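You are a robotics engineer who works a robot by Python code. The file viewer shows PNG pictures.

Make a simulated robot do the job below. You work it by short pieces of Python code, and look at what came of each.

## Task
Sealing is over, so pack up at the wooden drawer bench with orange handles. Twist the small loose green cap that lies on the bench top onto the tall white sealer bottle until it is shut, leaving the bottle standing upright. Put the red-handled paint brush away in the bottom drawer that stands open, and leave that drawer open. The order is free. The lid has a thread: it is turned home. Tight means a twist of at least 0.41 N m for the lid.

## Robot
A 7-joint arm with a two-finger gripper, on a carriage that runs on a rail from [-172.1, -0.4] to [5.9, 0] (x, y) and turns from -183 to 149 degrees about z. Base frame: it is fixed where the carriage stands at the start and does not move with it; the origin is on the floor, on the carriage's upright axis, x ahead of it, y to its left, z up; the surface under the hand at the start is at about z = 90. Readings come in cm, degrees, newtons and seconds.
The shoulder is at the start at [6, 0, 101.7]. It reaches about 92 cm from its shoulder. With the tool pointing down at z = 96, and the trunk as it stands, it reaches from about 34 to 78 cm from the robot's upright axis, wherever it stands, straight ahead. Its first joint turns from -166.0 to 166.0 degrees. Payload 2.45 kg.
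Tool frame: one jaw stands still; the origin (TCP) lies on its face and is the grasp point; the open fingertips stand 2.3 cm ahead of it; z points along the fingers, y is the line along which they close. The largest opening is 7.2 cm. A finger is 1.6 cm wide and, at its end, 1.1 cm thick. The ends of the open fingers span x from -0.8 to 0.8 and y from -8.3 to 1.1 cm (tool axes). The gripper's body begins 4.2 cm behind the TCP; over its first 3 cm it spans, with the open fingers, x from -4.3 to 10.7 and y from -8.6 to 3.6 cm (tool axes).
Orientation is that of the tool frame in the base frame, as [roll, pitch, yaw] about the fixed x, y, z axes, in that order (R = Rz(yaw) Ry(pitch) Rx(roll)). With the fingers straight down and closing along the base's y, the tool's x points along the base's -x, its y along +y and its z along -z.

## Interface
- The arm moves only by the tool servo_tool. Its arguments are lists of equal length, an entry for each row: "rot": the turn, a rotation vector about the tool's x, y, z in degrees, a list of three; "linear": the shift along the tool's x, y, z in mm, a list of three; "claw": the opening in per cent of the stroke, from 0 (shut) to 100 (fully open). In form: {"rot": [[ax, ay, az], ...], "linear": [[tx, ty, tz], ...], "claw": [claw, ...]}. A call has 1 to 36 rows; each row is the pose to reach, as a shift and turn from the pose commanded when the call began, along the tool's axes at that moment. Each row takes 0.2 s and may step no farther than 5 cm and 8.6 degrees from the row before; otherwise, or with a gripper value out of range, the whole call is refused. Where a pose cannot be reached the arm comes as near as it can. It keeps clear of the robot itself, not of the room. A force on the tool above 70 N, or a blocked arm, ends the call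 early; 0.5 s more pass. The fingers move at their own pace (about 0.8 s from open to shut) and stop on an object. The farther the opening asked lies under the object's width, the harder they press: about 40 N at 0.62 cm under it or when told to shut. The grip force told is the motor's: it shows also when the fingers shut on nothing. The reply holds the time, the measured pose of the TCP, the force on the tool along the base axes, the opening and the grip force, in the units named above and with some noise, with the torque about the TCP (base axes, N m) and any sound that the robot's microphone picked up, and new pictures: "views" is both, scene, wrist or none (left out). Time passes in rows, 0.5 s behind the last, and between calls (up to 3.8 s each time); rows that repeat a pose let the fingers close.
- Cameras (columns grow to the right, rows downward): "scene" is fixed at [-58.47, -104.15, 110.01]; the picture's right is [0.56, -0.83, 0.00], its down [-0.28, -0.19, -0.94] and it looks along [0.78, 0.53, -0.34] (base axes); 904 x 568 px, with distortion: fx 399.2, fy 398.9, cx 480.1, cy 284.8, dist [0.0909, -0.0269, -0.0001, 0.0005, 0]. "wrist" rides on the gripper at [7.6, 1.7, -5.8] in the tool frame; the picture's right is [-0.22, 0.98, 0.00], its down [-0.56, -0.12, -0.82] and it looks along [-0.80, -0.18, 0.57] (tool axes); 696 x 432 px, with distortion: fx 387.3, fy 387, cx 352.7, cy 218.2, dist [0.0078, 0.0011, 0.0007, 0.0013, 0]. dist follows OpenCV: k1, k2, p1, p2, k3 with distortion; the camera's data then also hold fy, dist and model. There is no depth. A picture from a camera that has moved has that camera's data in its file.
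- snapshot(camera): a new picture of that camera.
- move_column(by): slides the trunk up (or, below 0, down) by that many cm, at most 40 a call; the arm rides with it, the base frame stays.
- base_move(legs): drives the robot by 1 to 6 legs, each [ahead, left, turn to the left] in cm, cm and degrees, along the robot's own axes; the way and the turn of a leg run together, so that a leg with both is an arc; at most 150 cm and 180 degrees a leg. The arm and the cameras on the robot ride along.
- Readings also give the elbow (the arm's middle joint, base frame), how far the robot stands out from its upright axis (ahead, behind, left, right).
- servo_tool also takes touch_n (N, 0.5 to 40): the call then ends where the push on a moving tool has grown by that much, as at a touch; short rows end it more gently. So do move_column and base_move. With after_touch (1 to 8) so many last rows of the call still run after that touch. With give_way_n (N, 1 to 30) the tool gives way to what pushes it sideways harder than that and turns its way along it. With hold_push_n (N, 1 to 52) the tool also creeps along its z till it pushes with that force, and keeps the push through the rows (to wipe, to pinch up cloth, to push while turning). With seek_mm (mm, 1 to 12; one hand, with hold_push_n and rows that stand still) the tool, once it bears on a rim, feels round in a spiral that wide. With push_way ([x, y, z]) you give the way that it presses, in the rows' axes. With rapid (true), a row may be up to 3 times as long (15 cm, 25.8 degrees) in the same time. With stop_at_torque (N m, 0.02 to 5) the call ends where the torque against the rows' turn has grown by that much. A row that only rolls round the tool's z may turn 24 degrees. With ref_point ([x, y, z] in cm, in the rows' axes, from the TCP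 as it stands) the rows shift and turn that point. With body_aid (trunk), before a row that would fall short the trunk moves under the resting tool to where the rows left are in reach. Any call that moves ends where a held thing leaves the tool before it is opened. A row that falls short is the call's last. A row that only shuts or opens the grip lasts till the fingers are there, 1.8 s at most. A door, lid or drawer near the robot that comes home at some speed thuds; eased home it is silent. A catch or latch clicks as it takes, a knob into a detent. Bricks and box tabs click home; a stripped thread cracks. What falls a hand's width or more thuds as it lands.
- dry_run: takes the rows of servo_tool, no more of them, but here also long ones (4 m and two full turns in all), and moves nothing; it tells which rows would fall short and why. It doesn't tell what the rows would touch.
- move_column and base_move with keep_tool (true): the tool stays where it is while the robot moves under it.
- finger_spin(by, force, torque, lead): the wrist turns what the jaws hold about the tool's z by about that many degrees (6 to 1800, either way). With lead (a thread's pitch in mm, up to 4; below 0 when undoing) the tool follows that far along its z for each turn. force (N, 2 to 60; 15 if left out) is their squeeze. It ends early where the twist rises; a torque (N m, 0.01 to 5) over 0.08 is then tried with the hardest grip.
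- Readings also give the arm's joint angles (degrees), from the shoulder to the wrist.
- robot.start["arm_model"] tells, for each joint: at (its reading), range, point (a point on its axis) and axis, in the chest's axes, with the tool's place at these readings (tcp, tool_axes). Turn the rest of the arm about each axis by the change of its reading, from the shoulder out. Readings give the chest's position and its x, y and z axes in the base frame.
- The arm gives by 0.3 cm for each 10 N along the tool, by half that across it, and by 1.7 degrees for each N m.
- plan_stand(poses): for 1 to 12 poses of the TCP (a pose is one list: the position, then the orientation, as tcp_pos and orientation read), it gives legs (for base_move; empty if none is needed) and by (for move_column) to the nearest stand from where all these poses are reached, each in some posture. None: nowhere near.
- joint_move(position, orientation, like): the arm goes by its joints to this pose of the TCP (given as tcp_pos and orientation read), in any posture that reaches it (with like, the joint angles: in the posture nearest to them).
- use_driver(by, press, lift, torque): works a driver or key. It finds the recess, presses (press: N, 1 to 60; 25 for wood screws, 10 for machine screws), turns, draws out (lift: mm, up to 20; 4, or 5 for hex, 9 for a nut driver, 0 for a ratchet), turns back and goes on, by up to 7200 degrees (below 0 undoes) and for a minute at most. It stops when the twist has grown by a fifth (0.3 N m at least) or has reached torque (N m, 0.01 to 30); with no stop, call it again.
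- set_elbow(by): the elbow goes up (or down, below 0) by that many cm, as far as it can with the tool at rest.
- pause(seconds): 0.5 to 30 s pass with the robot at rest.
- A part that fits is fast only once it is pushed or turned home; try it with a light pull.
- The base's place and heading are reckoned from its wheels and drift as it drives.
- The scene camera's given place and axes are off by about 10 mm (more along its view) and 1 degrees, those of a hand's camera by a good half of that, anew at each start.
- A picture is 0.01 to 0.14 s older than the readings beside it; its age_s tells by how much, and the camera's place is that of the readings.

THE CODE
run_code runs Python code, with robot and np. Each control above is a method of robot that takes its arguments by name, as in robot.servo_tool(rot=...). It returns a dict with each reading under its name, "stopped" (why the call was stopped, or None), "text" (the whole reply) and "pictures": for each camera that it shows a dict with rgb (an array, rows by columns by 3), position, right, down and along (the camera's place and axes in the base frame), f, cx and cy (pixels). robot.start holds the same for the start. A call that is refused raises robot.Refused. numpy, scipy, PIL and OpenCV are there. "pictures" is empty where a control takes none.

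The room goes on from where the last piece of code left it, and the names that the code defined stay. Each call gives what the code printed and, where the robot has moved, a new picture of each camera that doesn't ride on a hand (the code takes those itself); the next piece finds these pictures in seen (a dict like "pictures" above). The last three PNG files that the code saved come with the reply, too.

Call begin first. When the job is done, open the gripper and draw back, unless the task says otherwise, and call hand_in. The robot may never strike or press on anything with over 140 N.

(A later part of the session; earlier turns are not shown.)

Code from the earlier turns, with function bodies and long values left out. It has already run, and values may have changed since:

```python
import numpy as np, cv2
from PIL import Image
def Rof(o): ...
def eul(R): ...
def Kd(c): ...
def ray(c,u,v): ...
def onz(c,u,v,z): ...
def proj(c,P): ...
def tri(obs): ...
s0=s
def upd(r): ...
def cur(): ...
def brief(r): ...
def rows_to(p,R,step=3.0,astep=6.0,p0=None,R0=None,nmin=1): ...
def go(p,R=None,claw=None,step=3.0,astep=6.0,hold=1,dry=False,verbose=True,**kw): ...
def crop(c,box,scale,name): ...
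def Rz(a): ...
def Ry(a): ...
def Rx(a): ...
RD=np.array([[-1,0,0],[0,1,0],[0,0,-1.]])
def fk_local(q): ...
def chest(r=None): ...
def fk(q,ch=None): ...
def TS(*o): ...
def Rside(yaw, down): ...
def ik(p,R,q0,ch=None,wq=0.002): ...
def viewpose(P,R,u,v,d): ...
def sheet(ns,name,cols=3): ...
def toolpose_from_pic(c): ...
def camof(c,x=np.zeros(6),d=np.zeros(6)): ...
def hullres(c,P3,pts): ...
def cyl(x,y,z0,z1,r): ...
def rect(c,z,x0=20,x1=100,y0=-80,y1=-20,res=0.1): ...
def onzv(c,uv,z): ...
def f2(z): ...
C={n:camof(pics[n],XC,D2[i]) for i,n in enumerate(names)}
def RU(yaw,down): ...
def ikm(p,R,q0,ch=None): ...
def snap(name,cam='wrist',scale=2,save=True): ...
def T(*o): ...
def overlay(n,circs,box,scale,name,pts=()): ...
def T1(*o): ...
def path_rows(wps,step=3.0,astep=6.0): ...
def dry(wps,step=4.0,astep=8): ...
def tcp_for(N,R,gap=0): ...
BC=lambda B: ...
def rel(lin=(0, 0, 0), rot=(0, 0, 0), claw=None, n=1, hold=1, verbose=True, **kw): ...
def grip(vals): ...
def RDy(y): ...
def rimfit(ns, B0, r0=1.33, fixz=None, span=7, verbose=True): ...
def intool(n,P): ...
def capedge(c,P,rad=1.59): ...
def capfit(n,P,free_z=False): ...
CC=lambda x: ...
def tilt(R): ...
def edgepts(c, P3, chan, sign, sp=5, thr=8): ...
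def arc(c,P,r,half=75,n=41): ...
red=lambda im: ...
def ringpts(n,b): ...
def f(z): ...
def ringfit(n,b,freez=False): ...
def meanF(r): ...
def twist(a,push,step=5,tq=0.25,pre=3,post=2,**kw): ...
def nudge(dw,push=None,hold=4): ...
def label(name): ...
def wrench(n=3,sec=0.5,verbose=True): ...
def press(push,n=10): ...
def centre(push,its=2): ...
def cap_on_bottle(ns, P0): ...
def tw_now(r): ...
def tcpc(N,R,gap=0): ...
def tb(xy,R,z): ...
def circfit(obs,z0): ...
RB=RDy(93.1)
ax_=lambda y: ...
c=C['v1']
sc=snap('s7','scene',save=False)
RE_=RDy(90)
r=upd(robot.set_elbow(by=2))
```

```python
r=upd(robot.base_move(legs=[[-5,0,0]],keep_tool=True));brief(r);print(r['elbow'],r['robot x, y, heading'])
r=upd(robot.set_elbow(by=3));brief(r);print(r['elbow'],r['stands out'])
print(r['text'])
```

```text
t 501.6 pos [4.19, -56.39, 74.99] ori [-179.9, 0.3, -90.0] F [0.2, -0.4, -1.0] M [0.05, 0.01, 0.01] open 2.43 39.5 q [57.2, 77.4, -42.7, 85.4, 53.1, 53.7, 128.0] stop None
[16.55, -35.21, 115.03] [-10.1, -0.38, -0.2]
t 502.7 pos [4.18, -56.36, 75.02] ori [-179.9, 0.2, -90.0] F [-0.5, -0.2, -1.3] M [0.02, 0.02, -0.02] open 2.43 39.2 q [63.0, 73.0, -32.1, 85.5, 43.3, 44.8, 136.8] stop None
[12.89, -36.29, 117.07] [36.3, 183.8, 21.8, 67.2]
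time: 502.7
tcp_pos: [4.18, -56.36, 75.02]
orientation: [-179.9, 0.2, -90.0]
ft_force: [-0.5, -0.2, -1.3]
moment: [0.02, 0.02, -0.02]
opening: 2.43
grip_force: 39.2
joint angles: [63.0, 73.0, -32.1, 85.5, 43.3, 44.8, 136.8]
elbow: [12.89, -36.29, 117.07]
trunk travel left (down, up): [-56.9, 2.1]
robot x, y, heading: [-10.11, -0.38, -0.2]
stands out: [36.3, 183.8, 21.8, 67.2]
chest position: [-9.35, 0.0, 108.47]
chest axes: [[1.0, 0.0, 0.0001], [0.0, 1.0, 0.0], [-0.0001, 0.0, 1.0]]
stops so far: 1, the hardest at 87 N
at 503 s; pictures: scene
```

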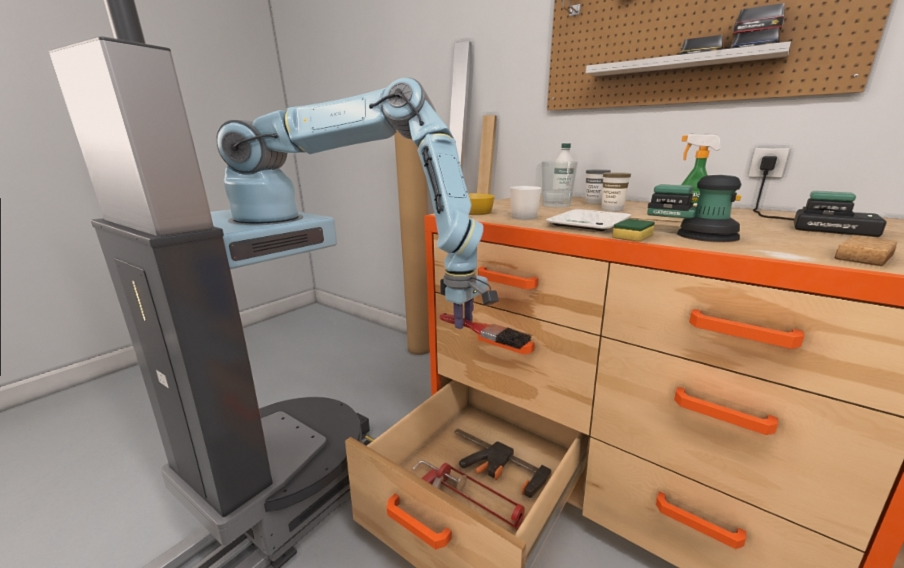

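```python
r=upd(robot.move_column(by=-27,touch_n=6));brief(r);print(r['elbow'])
snap('w2')
sc=snap('s8','scene',save=False);crop(sc,(330,300,620,568),4,'s8')
```

```text
t 520.0 pos [4.17, -56.42, 48.05] ori [-179.9, 0.3, -90.0] F [0.6, -0.4, -0.9] M [0.02, -0.02, 0.0] open 2.43 38.9 q [63.2, 73.3, -31.7, 85.4, 43.4, 44.4, 136.9] stop None
[12.94, -36.54, 90.58]
at 520 s; pictures: scene, w2.png, s8.png
```

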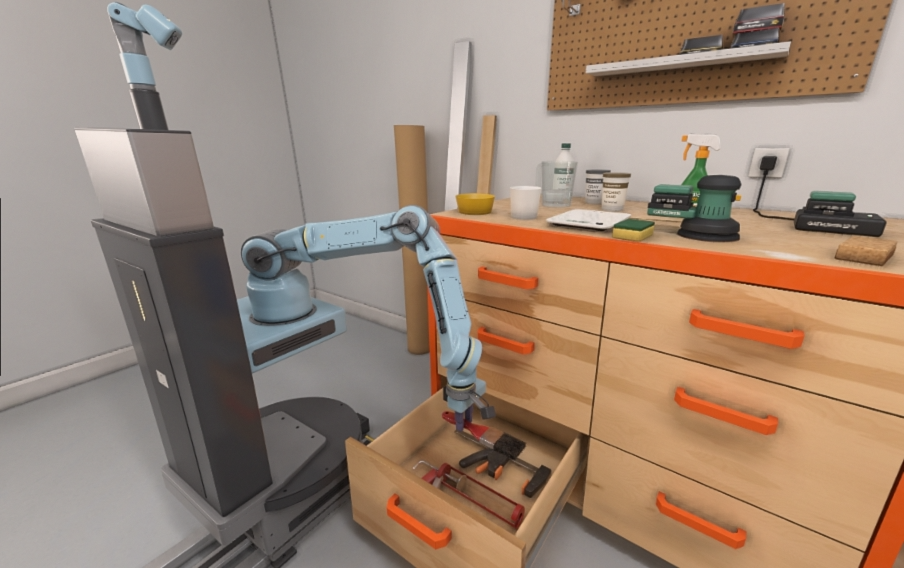

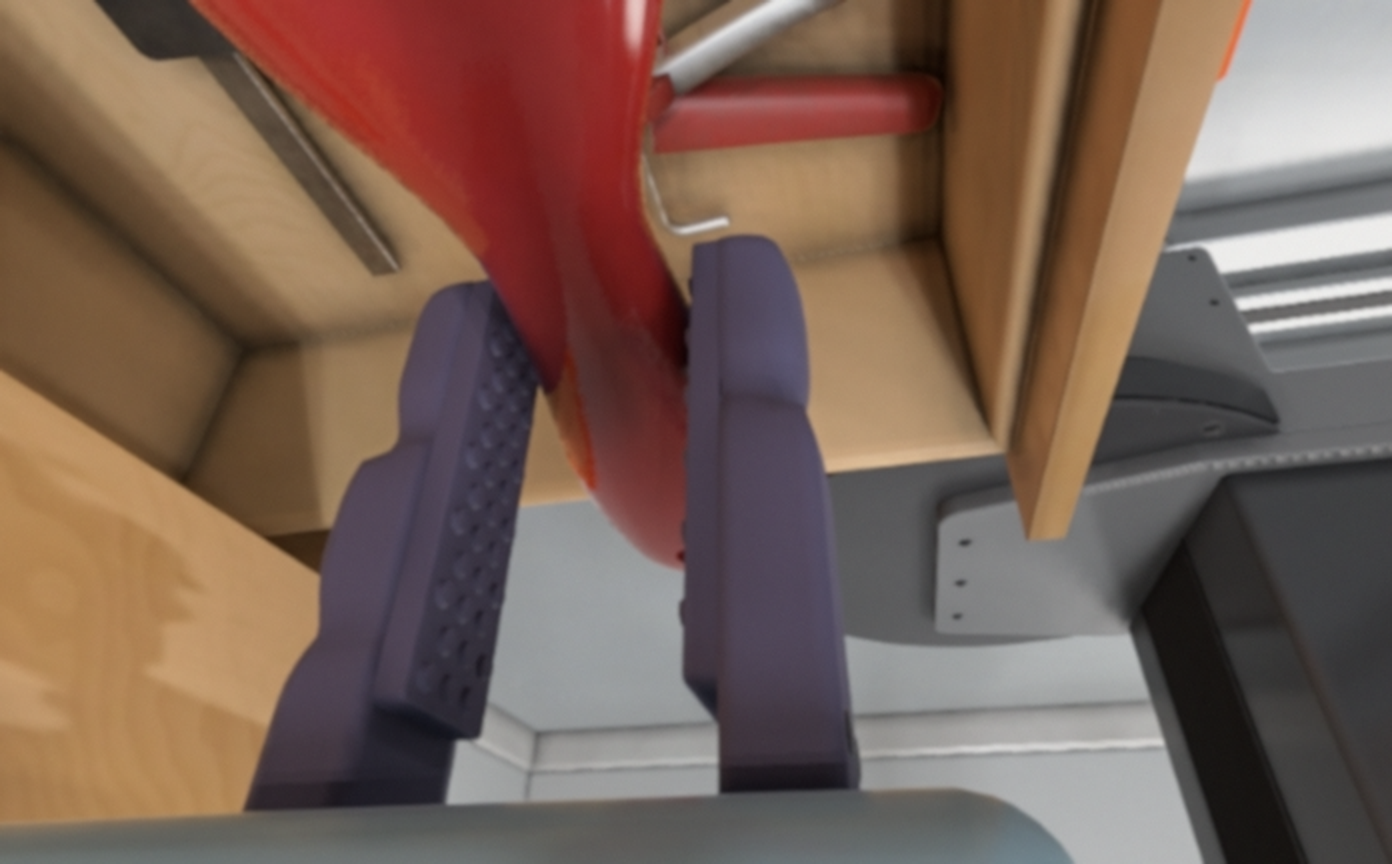

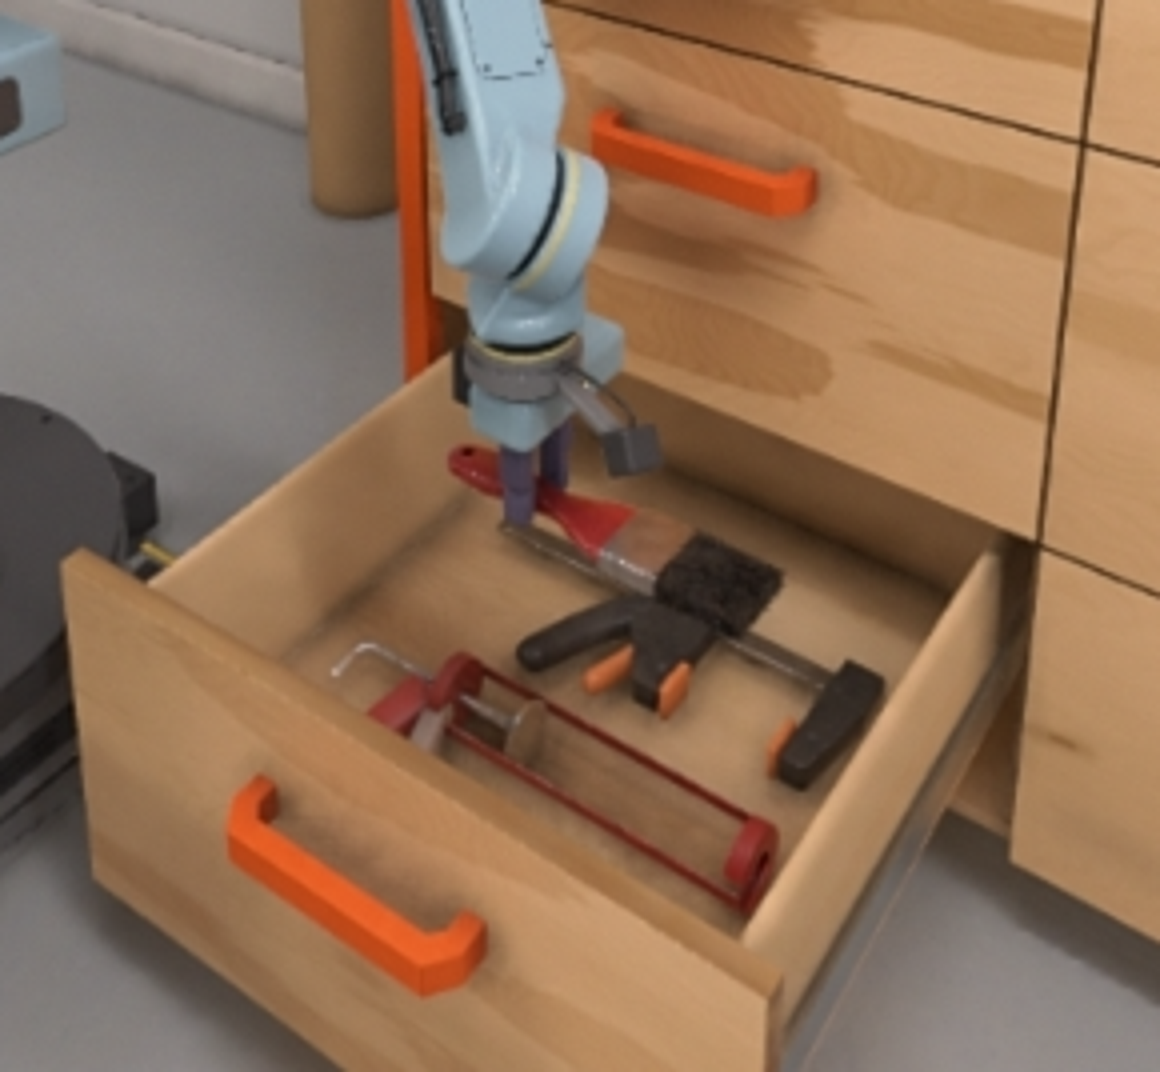

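```python
print('hook',T(('u0',746,136),('u1',1001,56),('w2',727,220)),proj(C['w2'],[7.94,-36.05,19.83])*2)
print('bar end',T(('u0',928,97),('u1',1080,238),('w2',385,272)),proj(C['w2'],[28.81,-35.5,17.8])*2)
print('floor corner fl',T(('u0',647,107),('w2',940,237)))
print('panel top outer',T(('u0',570,47),('w2',1064,537),('t0',352,58)))
print('panel top inner',T(('u0',584,45),('w2',1031,540)))
print('box top inner corner',T(('u0',619,92),('w2',993,440)))
print('floor corner fr',T(('t1',478,219),('u1',620,158)))
for z in (17,17.5): print('fr on floor',onz(C['u1'],310,79,z),onz(C['t1'],239,109.5,z),onz(C['t0'],280,195,z))
for z in (32,32.5): print('fr top inner',onz(C['u1'],587/2,158/2,z),onz(C['t1'],441/2,249/2,z),onz(C['t0'],538/2,441/2,z))
print('gun ring',onz(C['u1'],718/2,232/2,20),onz(C['t1'],572/2,214/2,20),onz(C['t0'],627/2,355/2,20))
```

```text
hook (array([  7.84, -36.01,  19.91]), [0.09, 0.12, 0.2]) [[720.95 217.76]]
bar end (array([ 28.68, -35.62,  18.81]), [0.14, 0.22, 0.09]) [[389.17 261.4 ]]
floor corner fl (array([ -3.72, -30.4 ,  17.94]), [0.21, 0.21])
panel top outer (array([ -6.75, -26.53,  35.83]), [0.18, 0.25, 0.1])
panel top inner (array([ -5.31, -26.59,  35.9 ]), [0.16, 0.16])
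box top inner corner (array([ -3.68, -30.77,  32.5 ]), [0.37, 0.37])
floor corner fr (array([ -3.35, -74.91,  19.04]), [0.13, 0.13])
fr on floor [ -3.58 -75.24  17.  ] [ -3.8  -75.86  17.  ] [ -4.17 -75.43  17.  ]
fr on floor [ -3.52 -75.13  17.5 ] [ -3.65 -75.66  17.5 ] [ -3.97 -75.2   17.5 ]
fr top inner [ -3.59 -74.78  32.  ] [ -2.94 -74.95  32.  ] [ -3.44 -75.54  32.  ]
fr top inner [ -3.53 -74.65  32.5 ] [ -2.76 -74.72  32.5 ] [ -3.21 -75.27  32.5 ]
gun ring [  8.91 -69.04  20.  ] [  8.78 -69.65  20.  ] [  8.45 -70.07  20.  ]
at 520 s; pictures: none, as the robot has not moved
```

```python
r=go([2.7,-56.8,48],RE_,step=0.7,hold=2);print(r['elbow'])
r=upd(robot.move_column(by=-17,touch_n=5));brief(r);print(r['elbow'])
assert not r['stopped']
snap('w3',save=False)
p,R=cur()
r=go([2.7,-56.8,25],RE_,step=0.7,hold=2,touch_n=3.5);print(r['elbow'])
snap('w4')
sc=snap('s8','scene',save=False);crop(sc,(330,340,620,568),4,'s8')
```

```text
t 521.1 pos [2.68, -57.01, 48.01] ori [-179.9, 0.3, -90.1] F [0.1, -1.2, -1.5] M [0.02, -0.01, -0.04] open 2.43 39.0 q [64.8, 73.6, -31.8, 84.6, 43.0, 44.8, 135.7] stop None
[11.96, -36.68, 90.23]
t 532.2 pos [2.72, -56.87, 30.99] ori [-179.9, 0.3, -90.0] F [0.2, -0.1, -0.6] M [0.07, -0.02, 0.01] open 2.43 38.7 q [64.6, 73.6, -32.1, 84.8, 43.3, 45.0, 135.5] stop None
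[11.86, -36.84, 73.37]
t 535.2 pos [2.78, -56.76, 24.84] ori [179.9, -0.2, -90.1] F [0.3, 0.5, -0.4] M [0.02, 0.02, 0.0] open 2.43 39.0 q [65.9, 80.5, -30.1, 80.2, 47.7, 41.0, 135.4] stop None
[11.54, -37.76, 68.27]
at 535 s; pictures: scene, w4.png, s8.png
```

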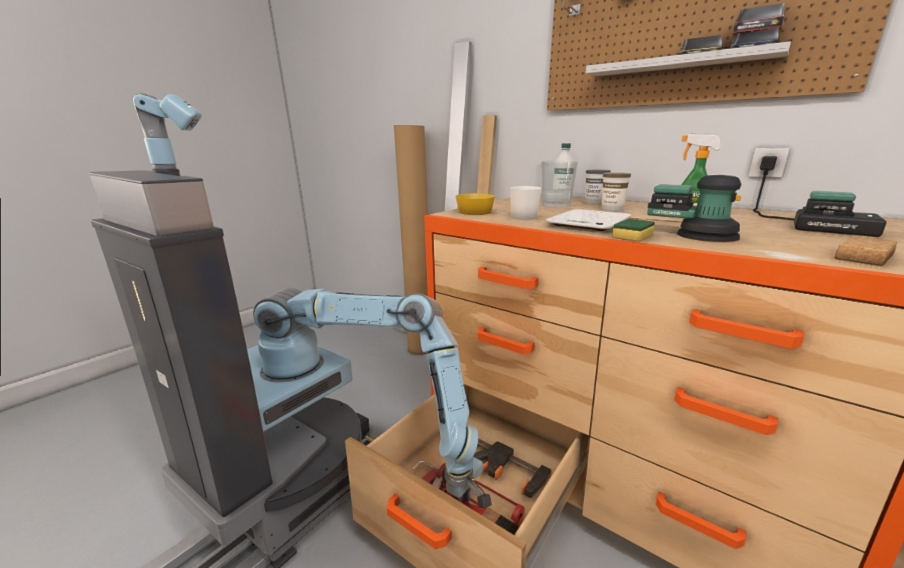

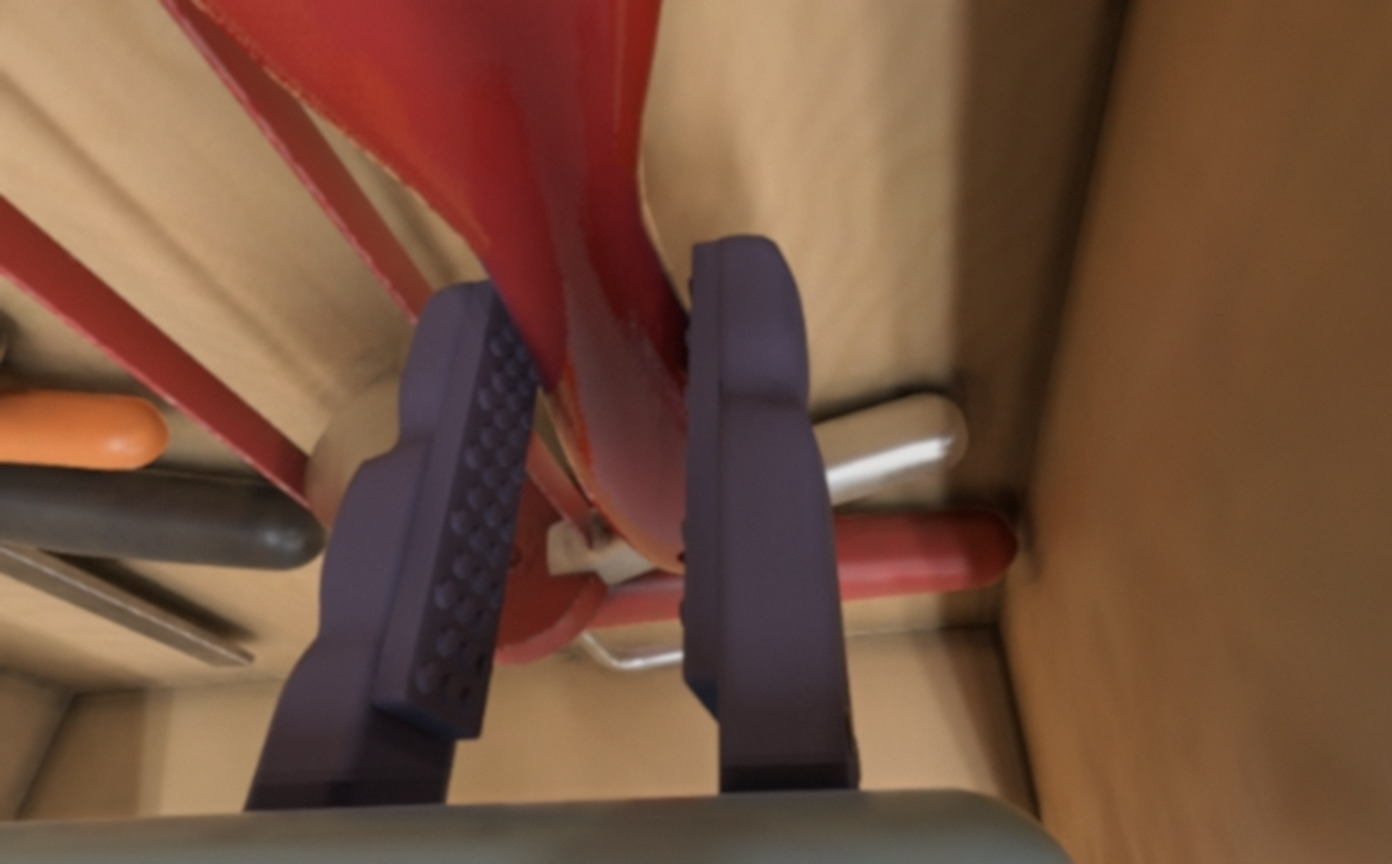

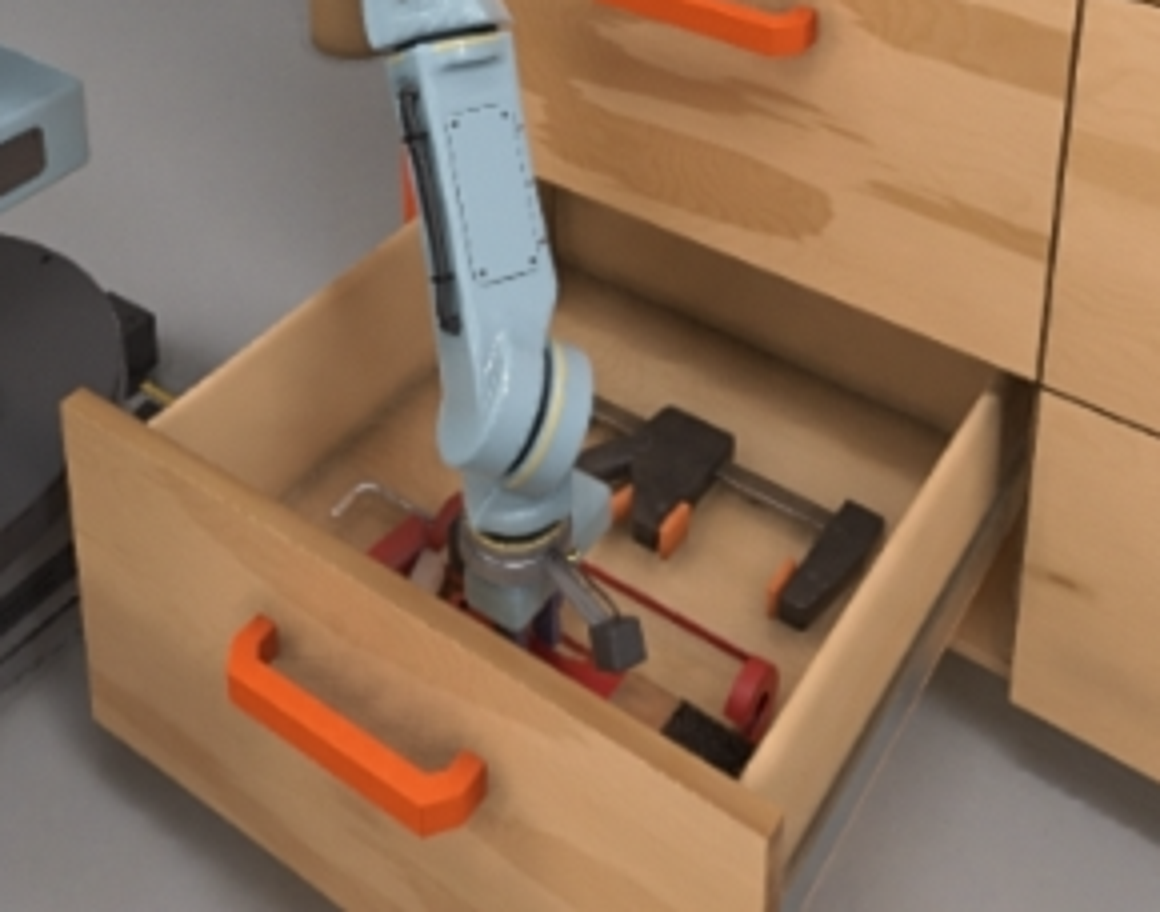

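```python
print('rod',onz(C['w4'],205,150,20.3),onz(C['w4'],90,15,20.3),'wall foot',onz(C['w4'],560,10,17.7),'trigger',onz(C['w4'],465,198,19.3))
r=rel((0,0,3.3),n=9,touch_n=3)
if not r['stopped']:
    r=rel((0,0,2.4),n=24,touch_n=2.5)
wrench(2)
snap('w5')
sc=snap('s8','scene',save=False);crop(sc,(400,420,560,568),7,'s8')
```

```text
rod [  8.4  -55.37  20.3 ] [  8.71 -60.36  20.3 ] wall foot [ -3.89 -56.26  17.7 ] trigger [ -0.81 -49.14  19.3 ]
t 537.4 pos [2.68, -56.71, 21.54] ori [179.9, -0.2, -90.1] F [0.4, 0.3, -0.7] M [0.05, 0.03, 0.02] open 2.43 39.2 q [66.6, 84.6, -29.5, 76.7, 49.2, 39.9, 135.8] stop None
t 541.3 pos [2.78, -56.85, 20.2] ori [180.0, -0.6, -90.0] F [-0.7, -0.7, 0.4] M [0.01, -0.03, -0.01] open 2.43 38.9 q [67.0, 86.4, -29.1, 74.9, 49.9, 39.3, 136.0] stop stopped in row 17: the force on the tool changed by as much as was asked; the commanded pose now lies on the row's line, as far along as the tool got
   F [-0.01  0.21  0.46] M [-0.11 -0.04  0.05] twist 0.047 cop [0.62 1.08] axis [  4.43 -56.9   18.72] tilt [-0.1 -0.4]
at 542 s; pictures: scene, w5.png, s8.png
```

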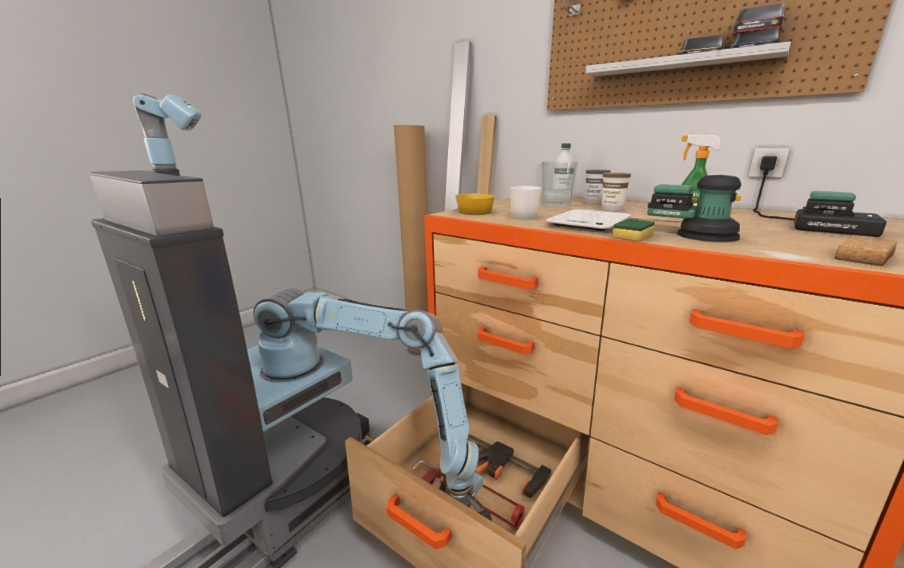

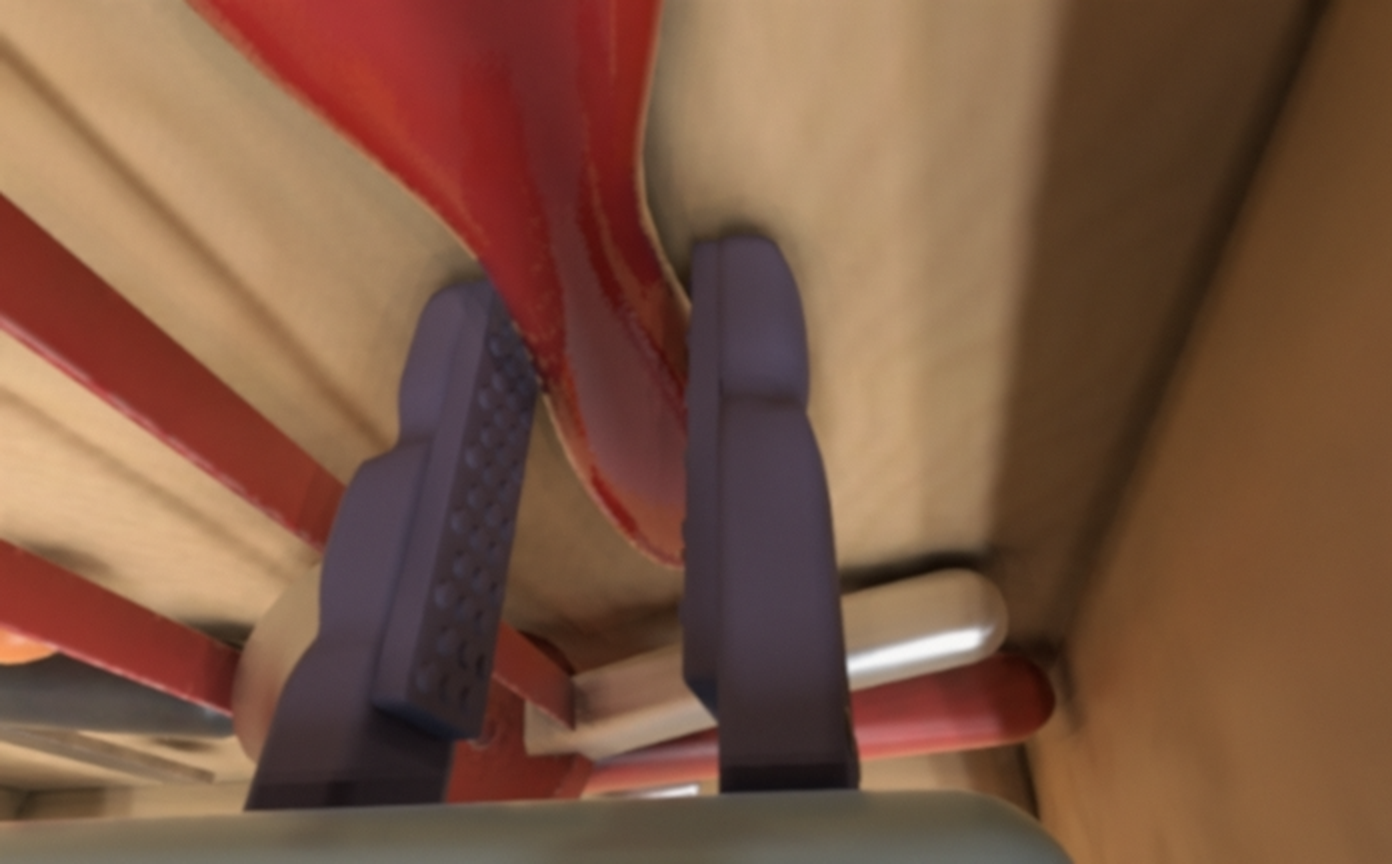

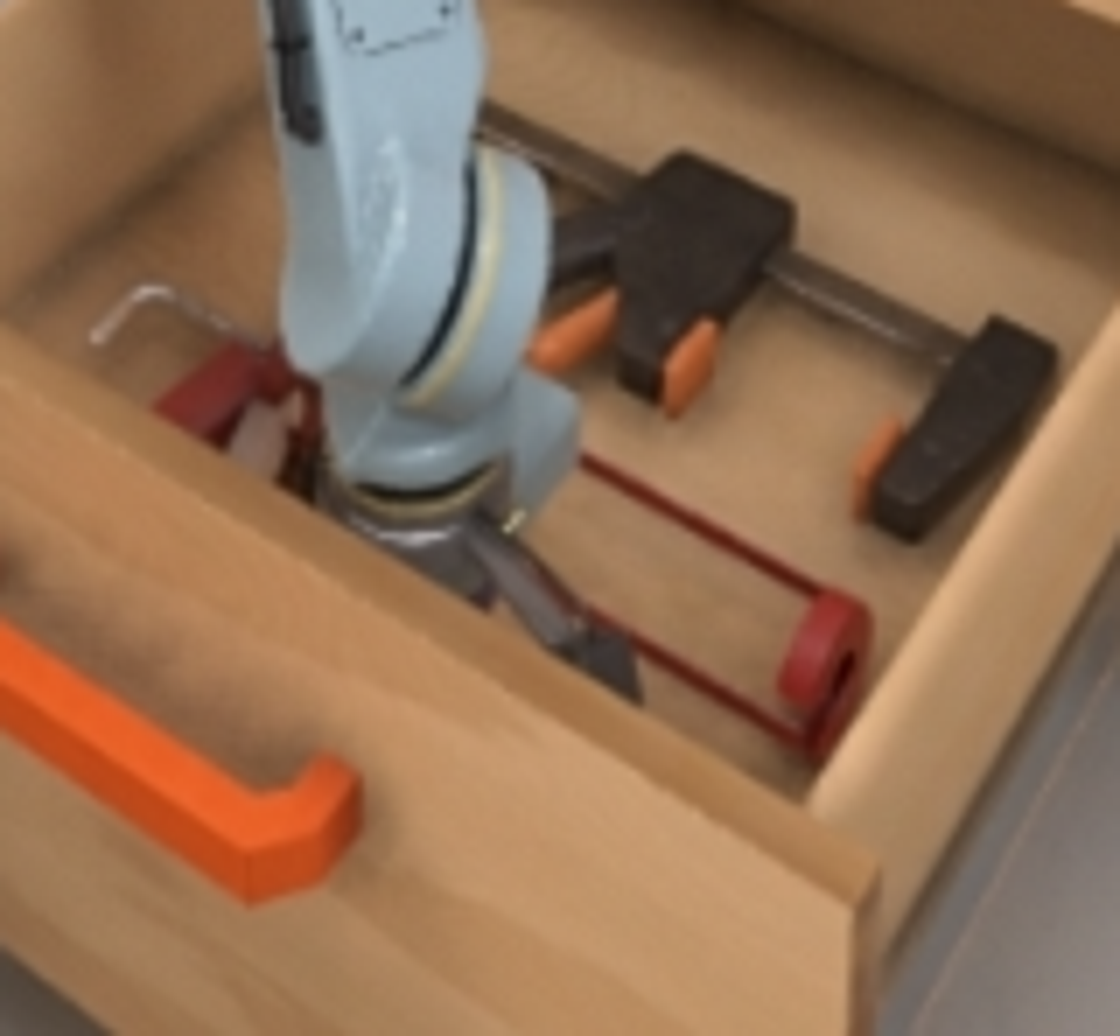

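```python
grip([28,33,37,41,45,48])
rel((0,0.4,0),n=3)
r=rel((0,0,-6),n=10,touch_n=4);snap('w6')
assert not r['stopped']
r=upd(robot.move_column(by=28,touch_n=6));brief(r);print(r['elbow'])
```

```text
t 544.1 pos [2.77, -56.86, 20.2] ori [179.9, -0.5, -90.0] F [-0.2, -0.3, -0.8] M [-0.01, 0.02, 0.0] open 3.47 0.2 q [66.8, 86.5, -29.4, 74.7, 49.7, 39.7, 136.3] stop None
t 545.0 pos [2.34, -56.87, 20.24] ori [179.9, -0.5, -90.0] F [-0.6, 0.3, -0.5] M [0.01, -0.02, -0.01] open 3.47 0.0 q [67.2, 86.5, -29.4, 74.9, 49.7, 39.6, 135.9] stop None
t 547.8 pos [2.34, -56.7, 26.2] ori [180.0, -0.5, -90.0] F [0.3, -0.3, -0.2] M [-0.03, 0.03, -0.02] open 3.47 0.0 q [65.6, 79.0, -31.0, 81.7, 48.0, 41.7, 134.2] stop None
t 565.8 pos [2.36, -56.77, 54.04] ori [179.9, -0.5, -90.0] F [0.4, -0.1, -0.2] M [-0.02, -0.02, 0.01] open 3.47 0.2 q [65.8, 78.6, -30.6, 82.0, 47.4, 41.4, 134.6] stop None
[11.56, -37.69, 97.41]
at 566 s; pictures: scene, w6.png
```

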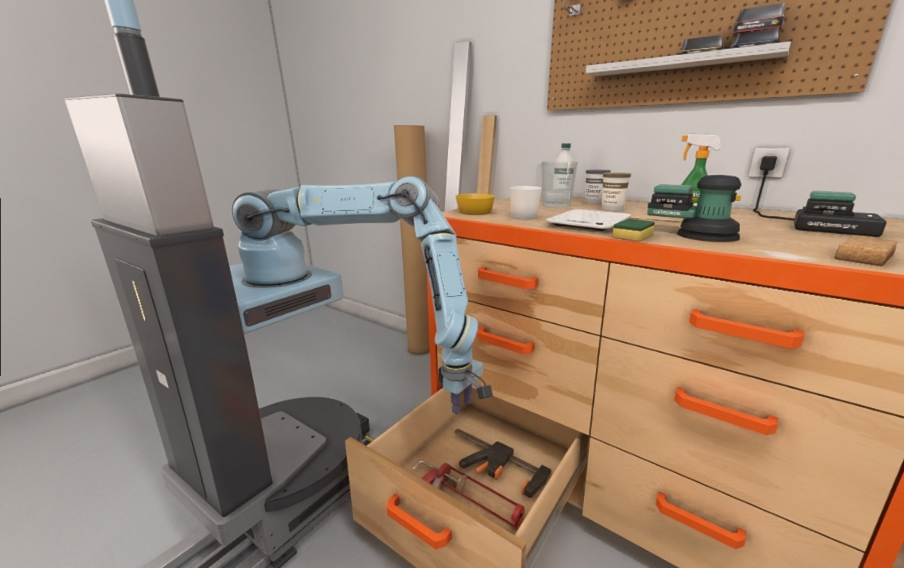

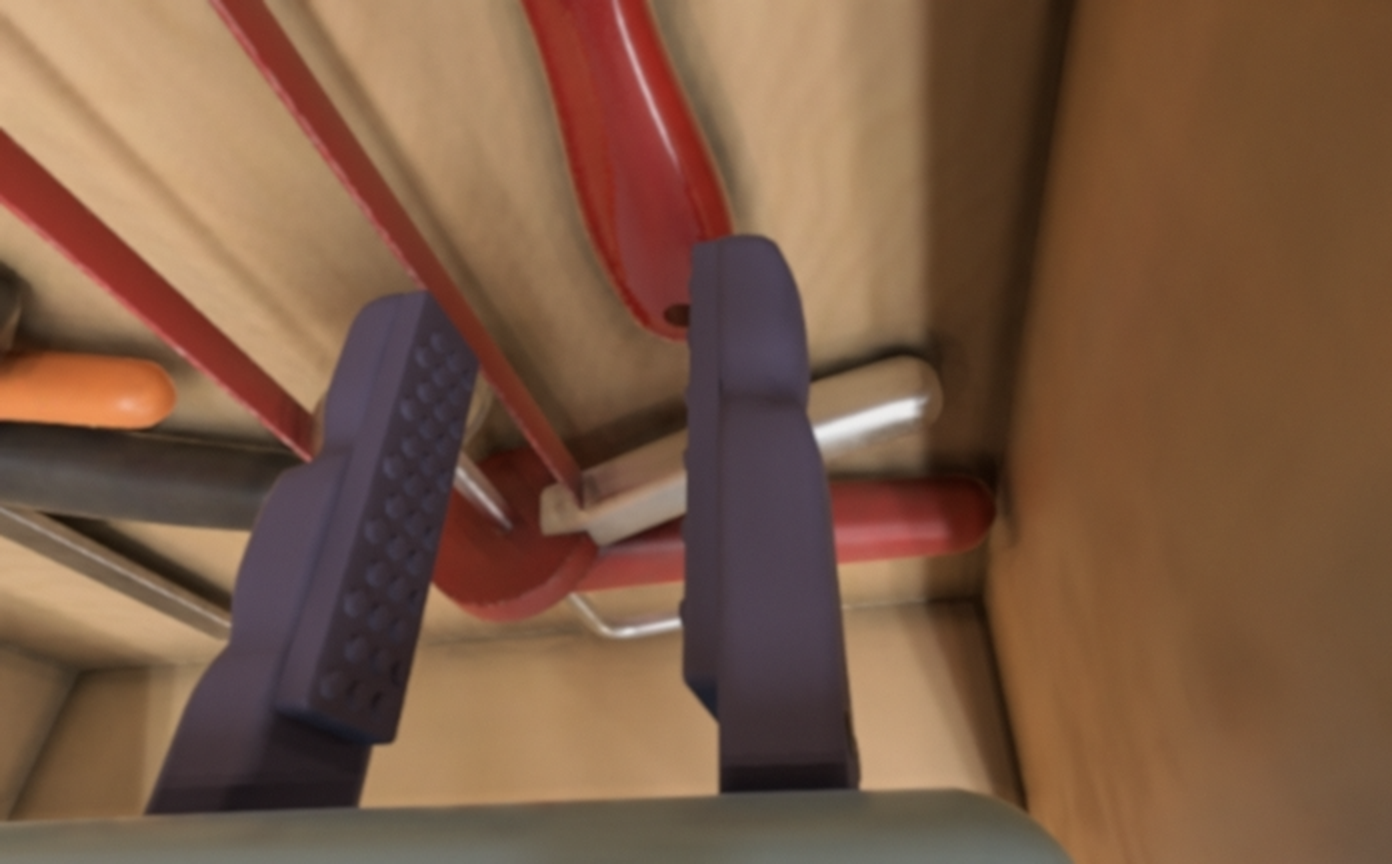

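```python
r=upd(robot.move_column(by=12));brief(r)
r=go([3,-52,68],RDy(180),claw=100,astep=7);print(r['elbow'])
r=go([6,-50,68],Rz(-90)@Ry(20)@RD,astep=7,hold=2);print(r['elbow'])
snap('x0')
```

```text
t 568.0 pos [2.28, -56.83, 66.12] ori [179.9, -0.5, -90.0] F [-0.1, 0.2, -0.4] M [0.01, 0.0, 0.0] open 3.47 0.0 q [65.8, 79.1, -30.7, 81.5, 47.7, 41.4, 134.5] stop None
t 571.1 pos [3.0, -51.91, 68.11] ori [179.8, -0.1, 0.0] F [0.1, 0.1, -0.4] M [-0.02, 0.02, 0.03] open 7.16 0.0 q [76.5, 69.0, -9.3, 94.5, 22.8, 21.6, 67.8] stop None
[5.13, -38.42, 116.17]
t 574.6 pos [6.07, -50.16, 68.0] ori [-180.0, -20.4, 89.8] F [0.6, -0.3, -0.4] M [-0.01, 0.02, 0.0] open 7.16 0.0 q [86.3, 73.7, 9.3, 81.8, -22.7, 52.9, 1.4] stop None
[-0.26, -39.96, 112.46]
at 575 s; pictures: scene, x0.png
```

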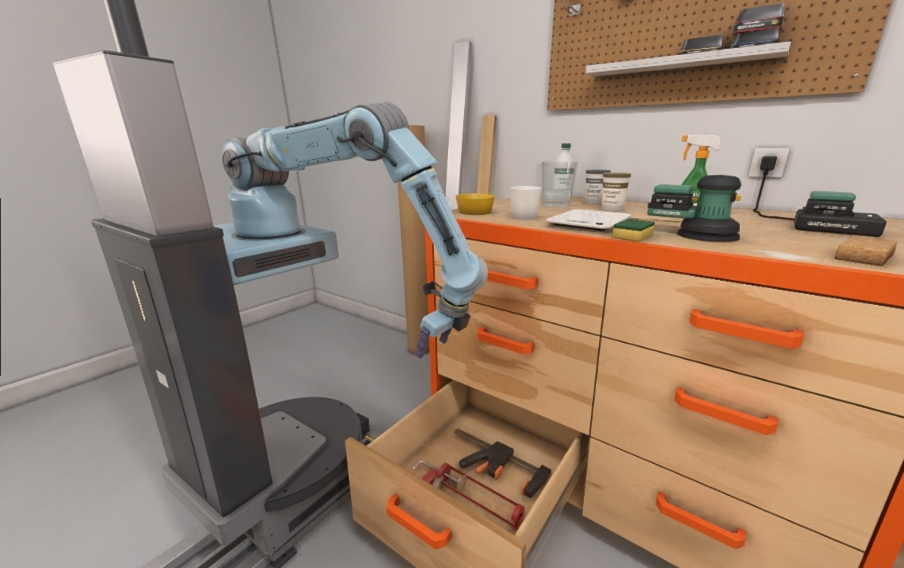

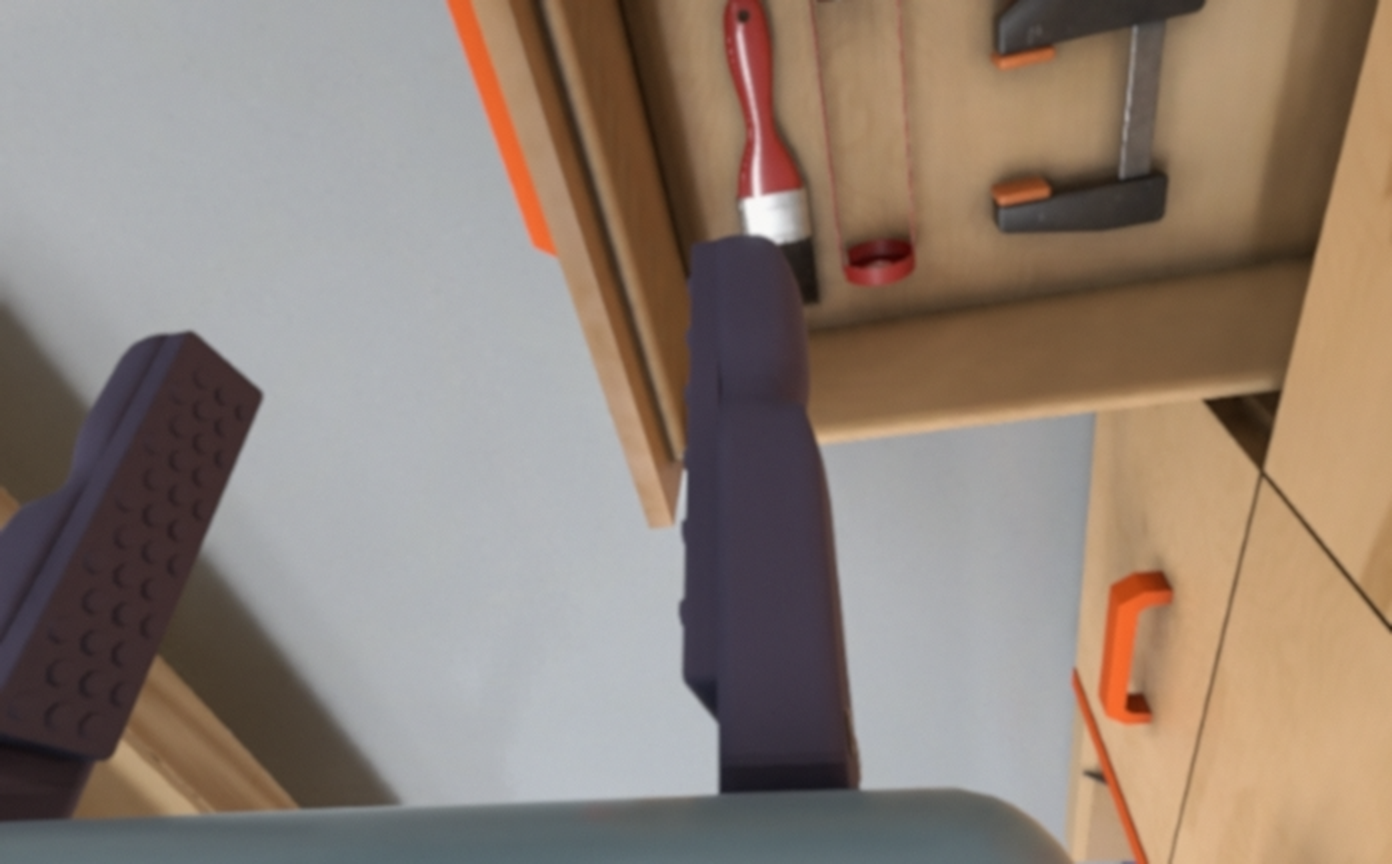

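```python
r=go([5,-48,112],RDy(-90),step=2.5)
r=go([30,-30,122],Rz(-10)@Ry(5)@RD,step=2.5,hold=2)
snap('y0')
sc=snap('s9','scene',save=False)
a=s0['rgb'];b=sc['rgb']
Image.fromarray(np.vstack([a[120:290,400:904],b[120:290,400:904]])).resize((1512,1020),Image.BICUBIC).save('cmp1.png')
Image.fromarray(np.hstack([a[360:568,330:620],b[360:568,330:620]])).resize((1740,624),Image.BICUBIC).save('cmp2.png')
```

```text
t 578.7 pos [5.08, -47.95, 112.09] ori [179.9, 0.0, 90.0] F [0.1, 0.4, -0.5] M [0.02, 0.03, -0.03] open 7.16 0.0 q [88.8, 21.1, 11.8, 96.1, -25.6, 74.7, -6.5] stop None
t 582.1 pos [30.09, -29.95, 121.68] ori [-179.8, -5.2, 170.1] F [-0.5, -1.4, -0.2] M [0.02, 0.02, 0.0] open 7.16 0.1 q [67.2, 16.4, 34.6, 88.5, -42.1, 99.7, -52.2] stop None
at 582 s; pictures: scene, y0.png, cmp1.png, cmp2.png
```

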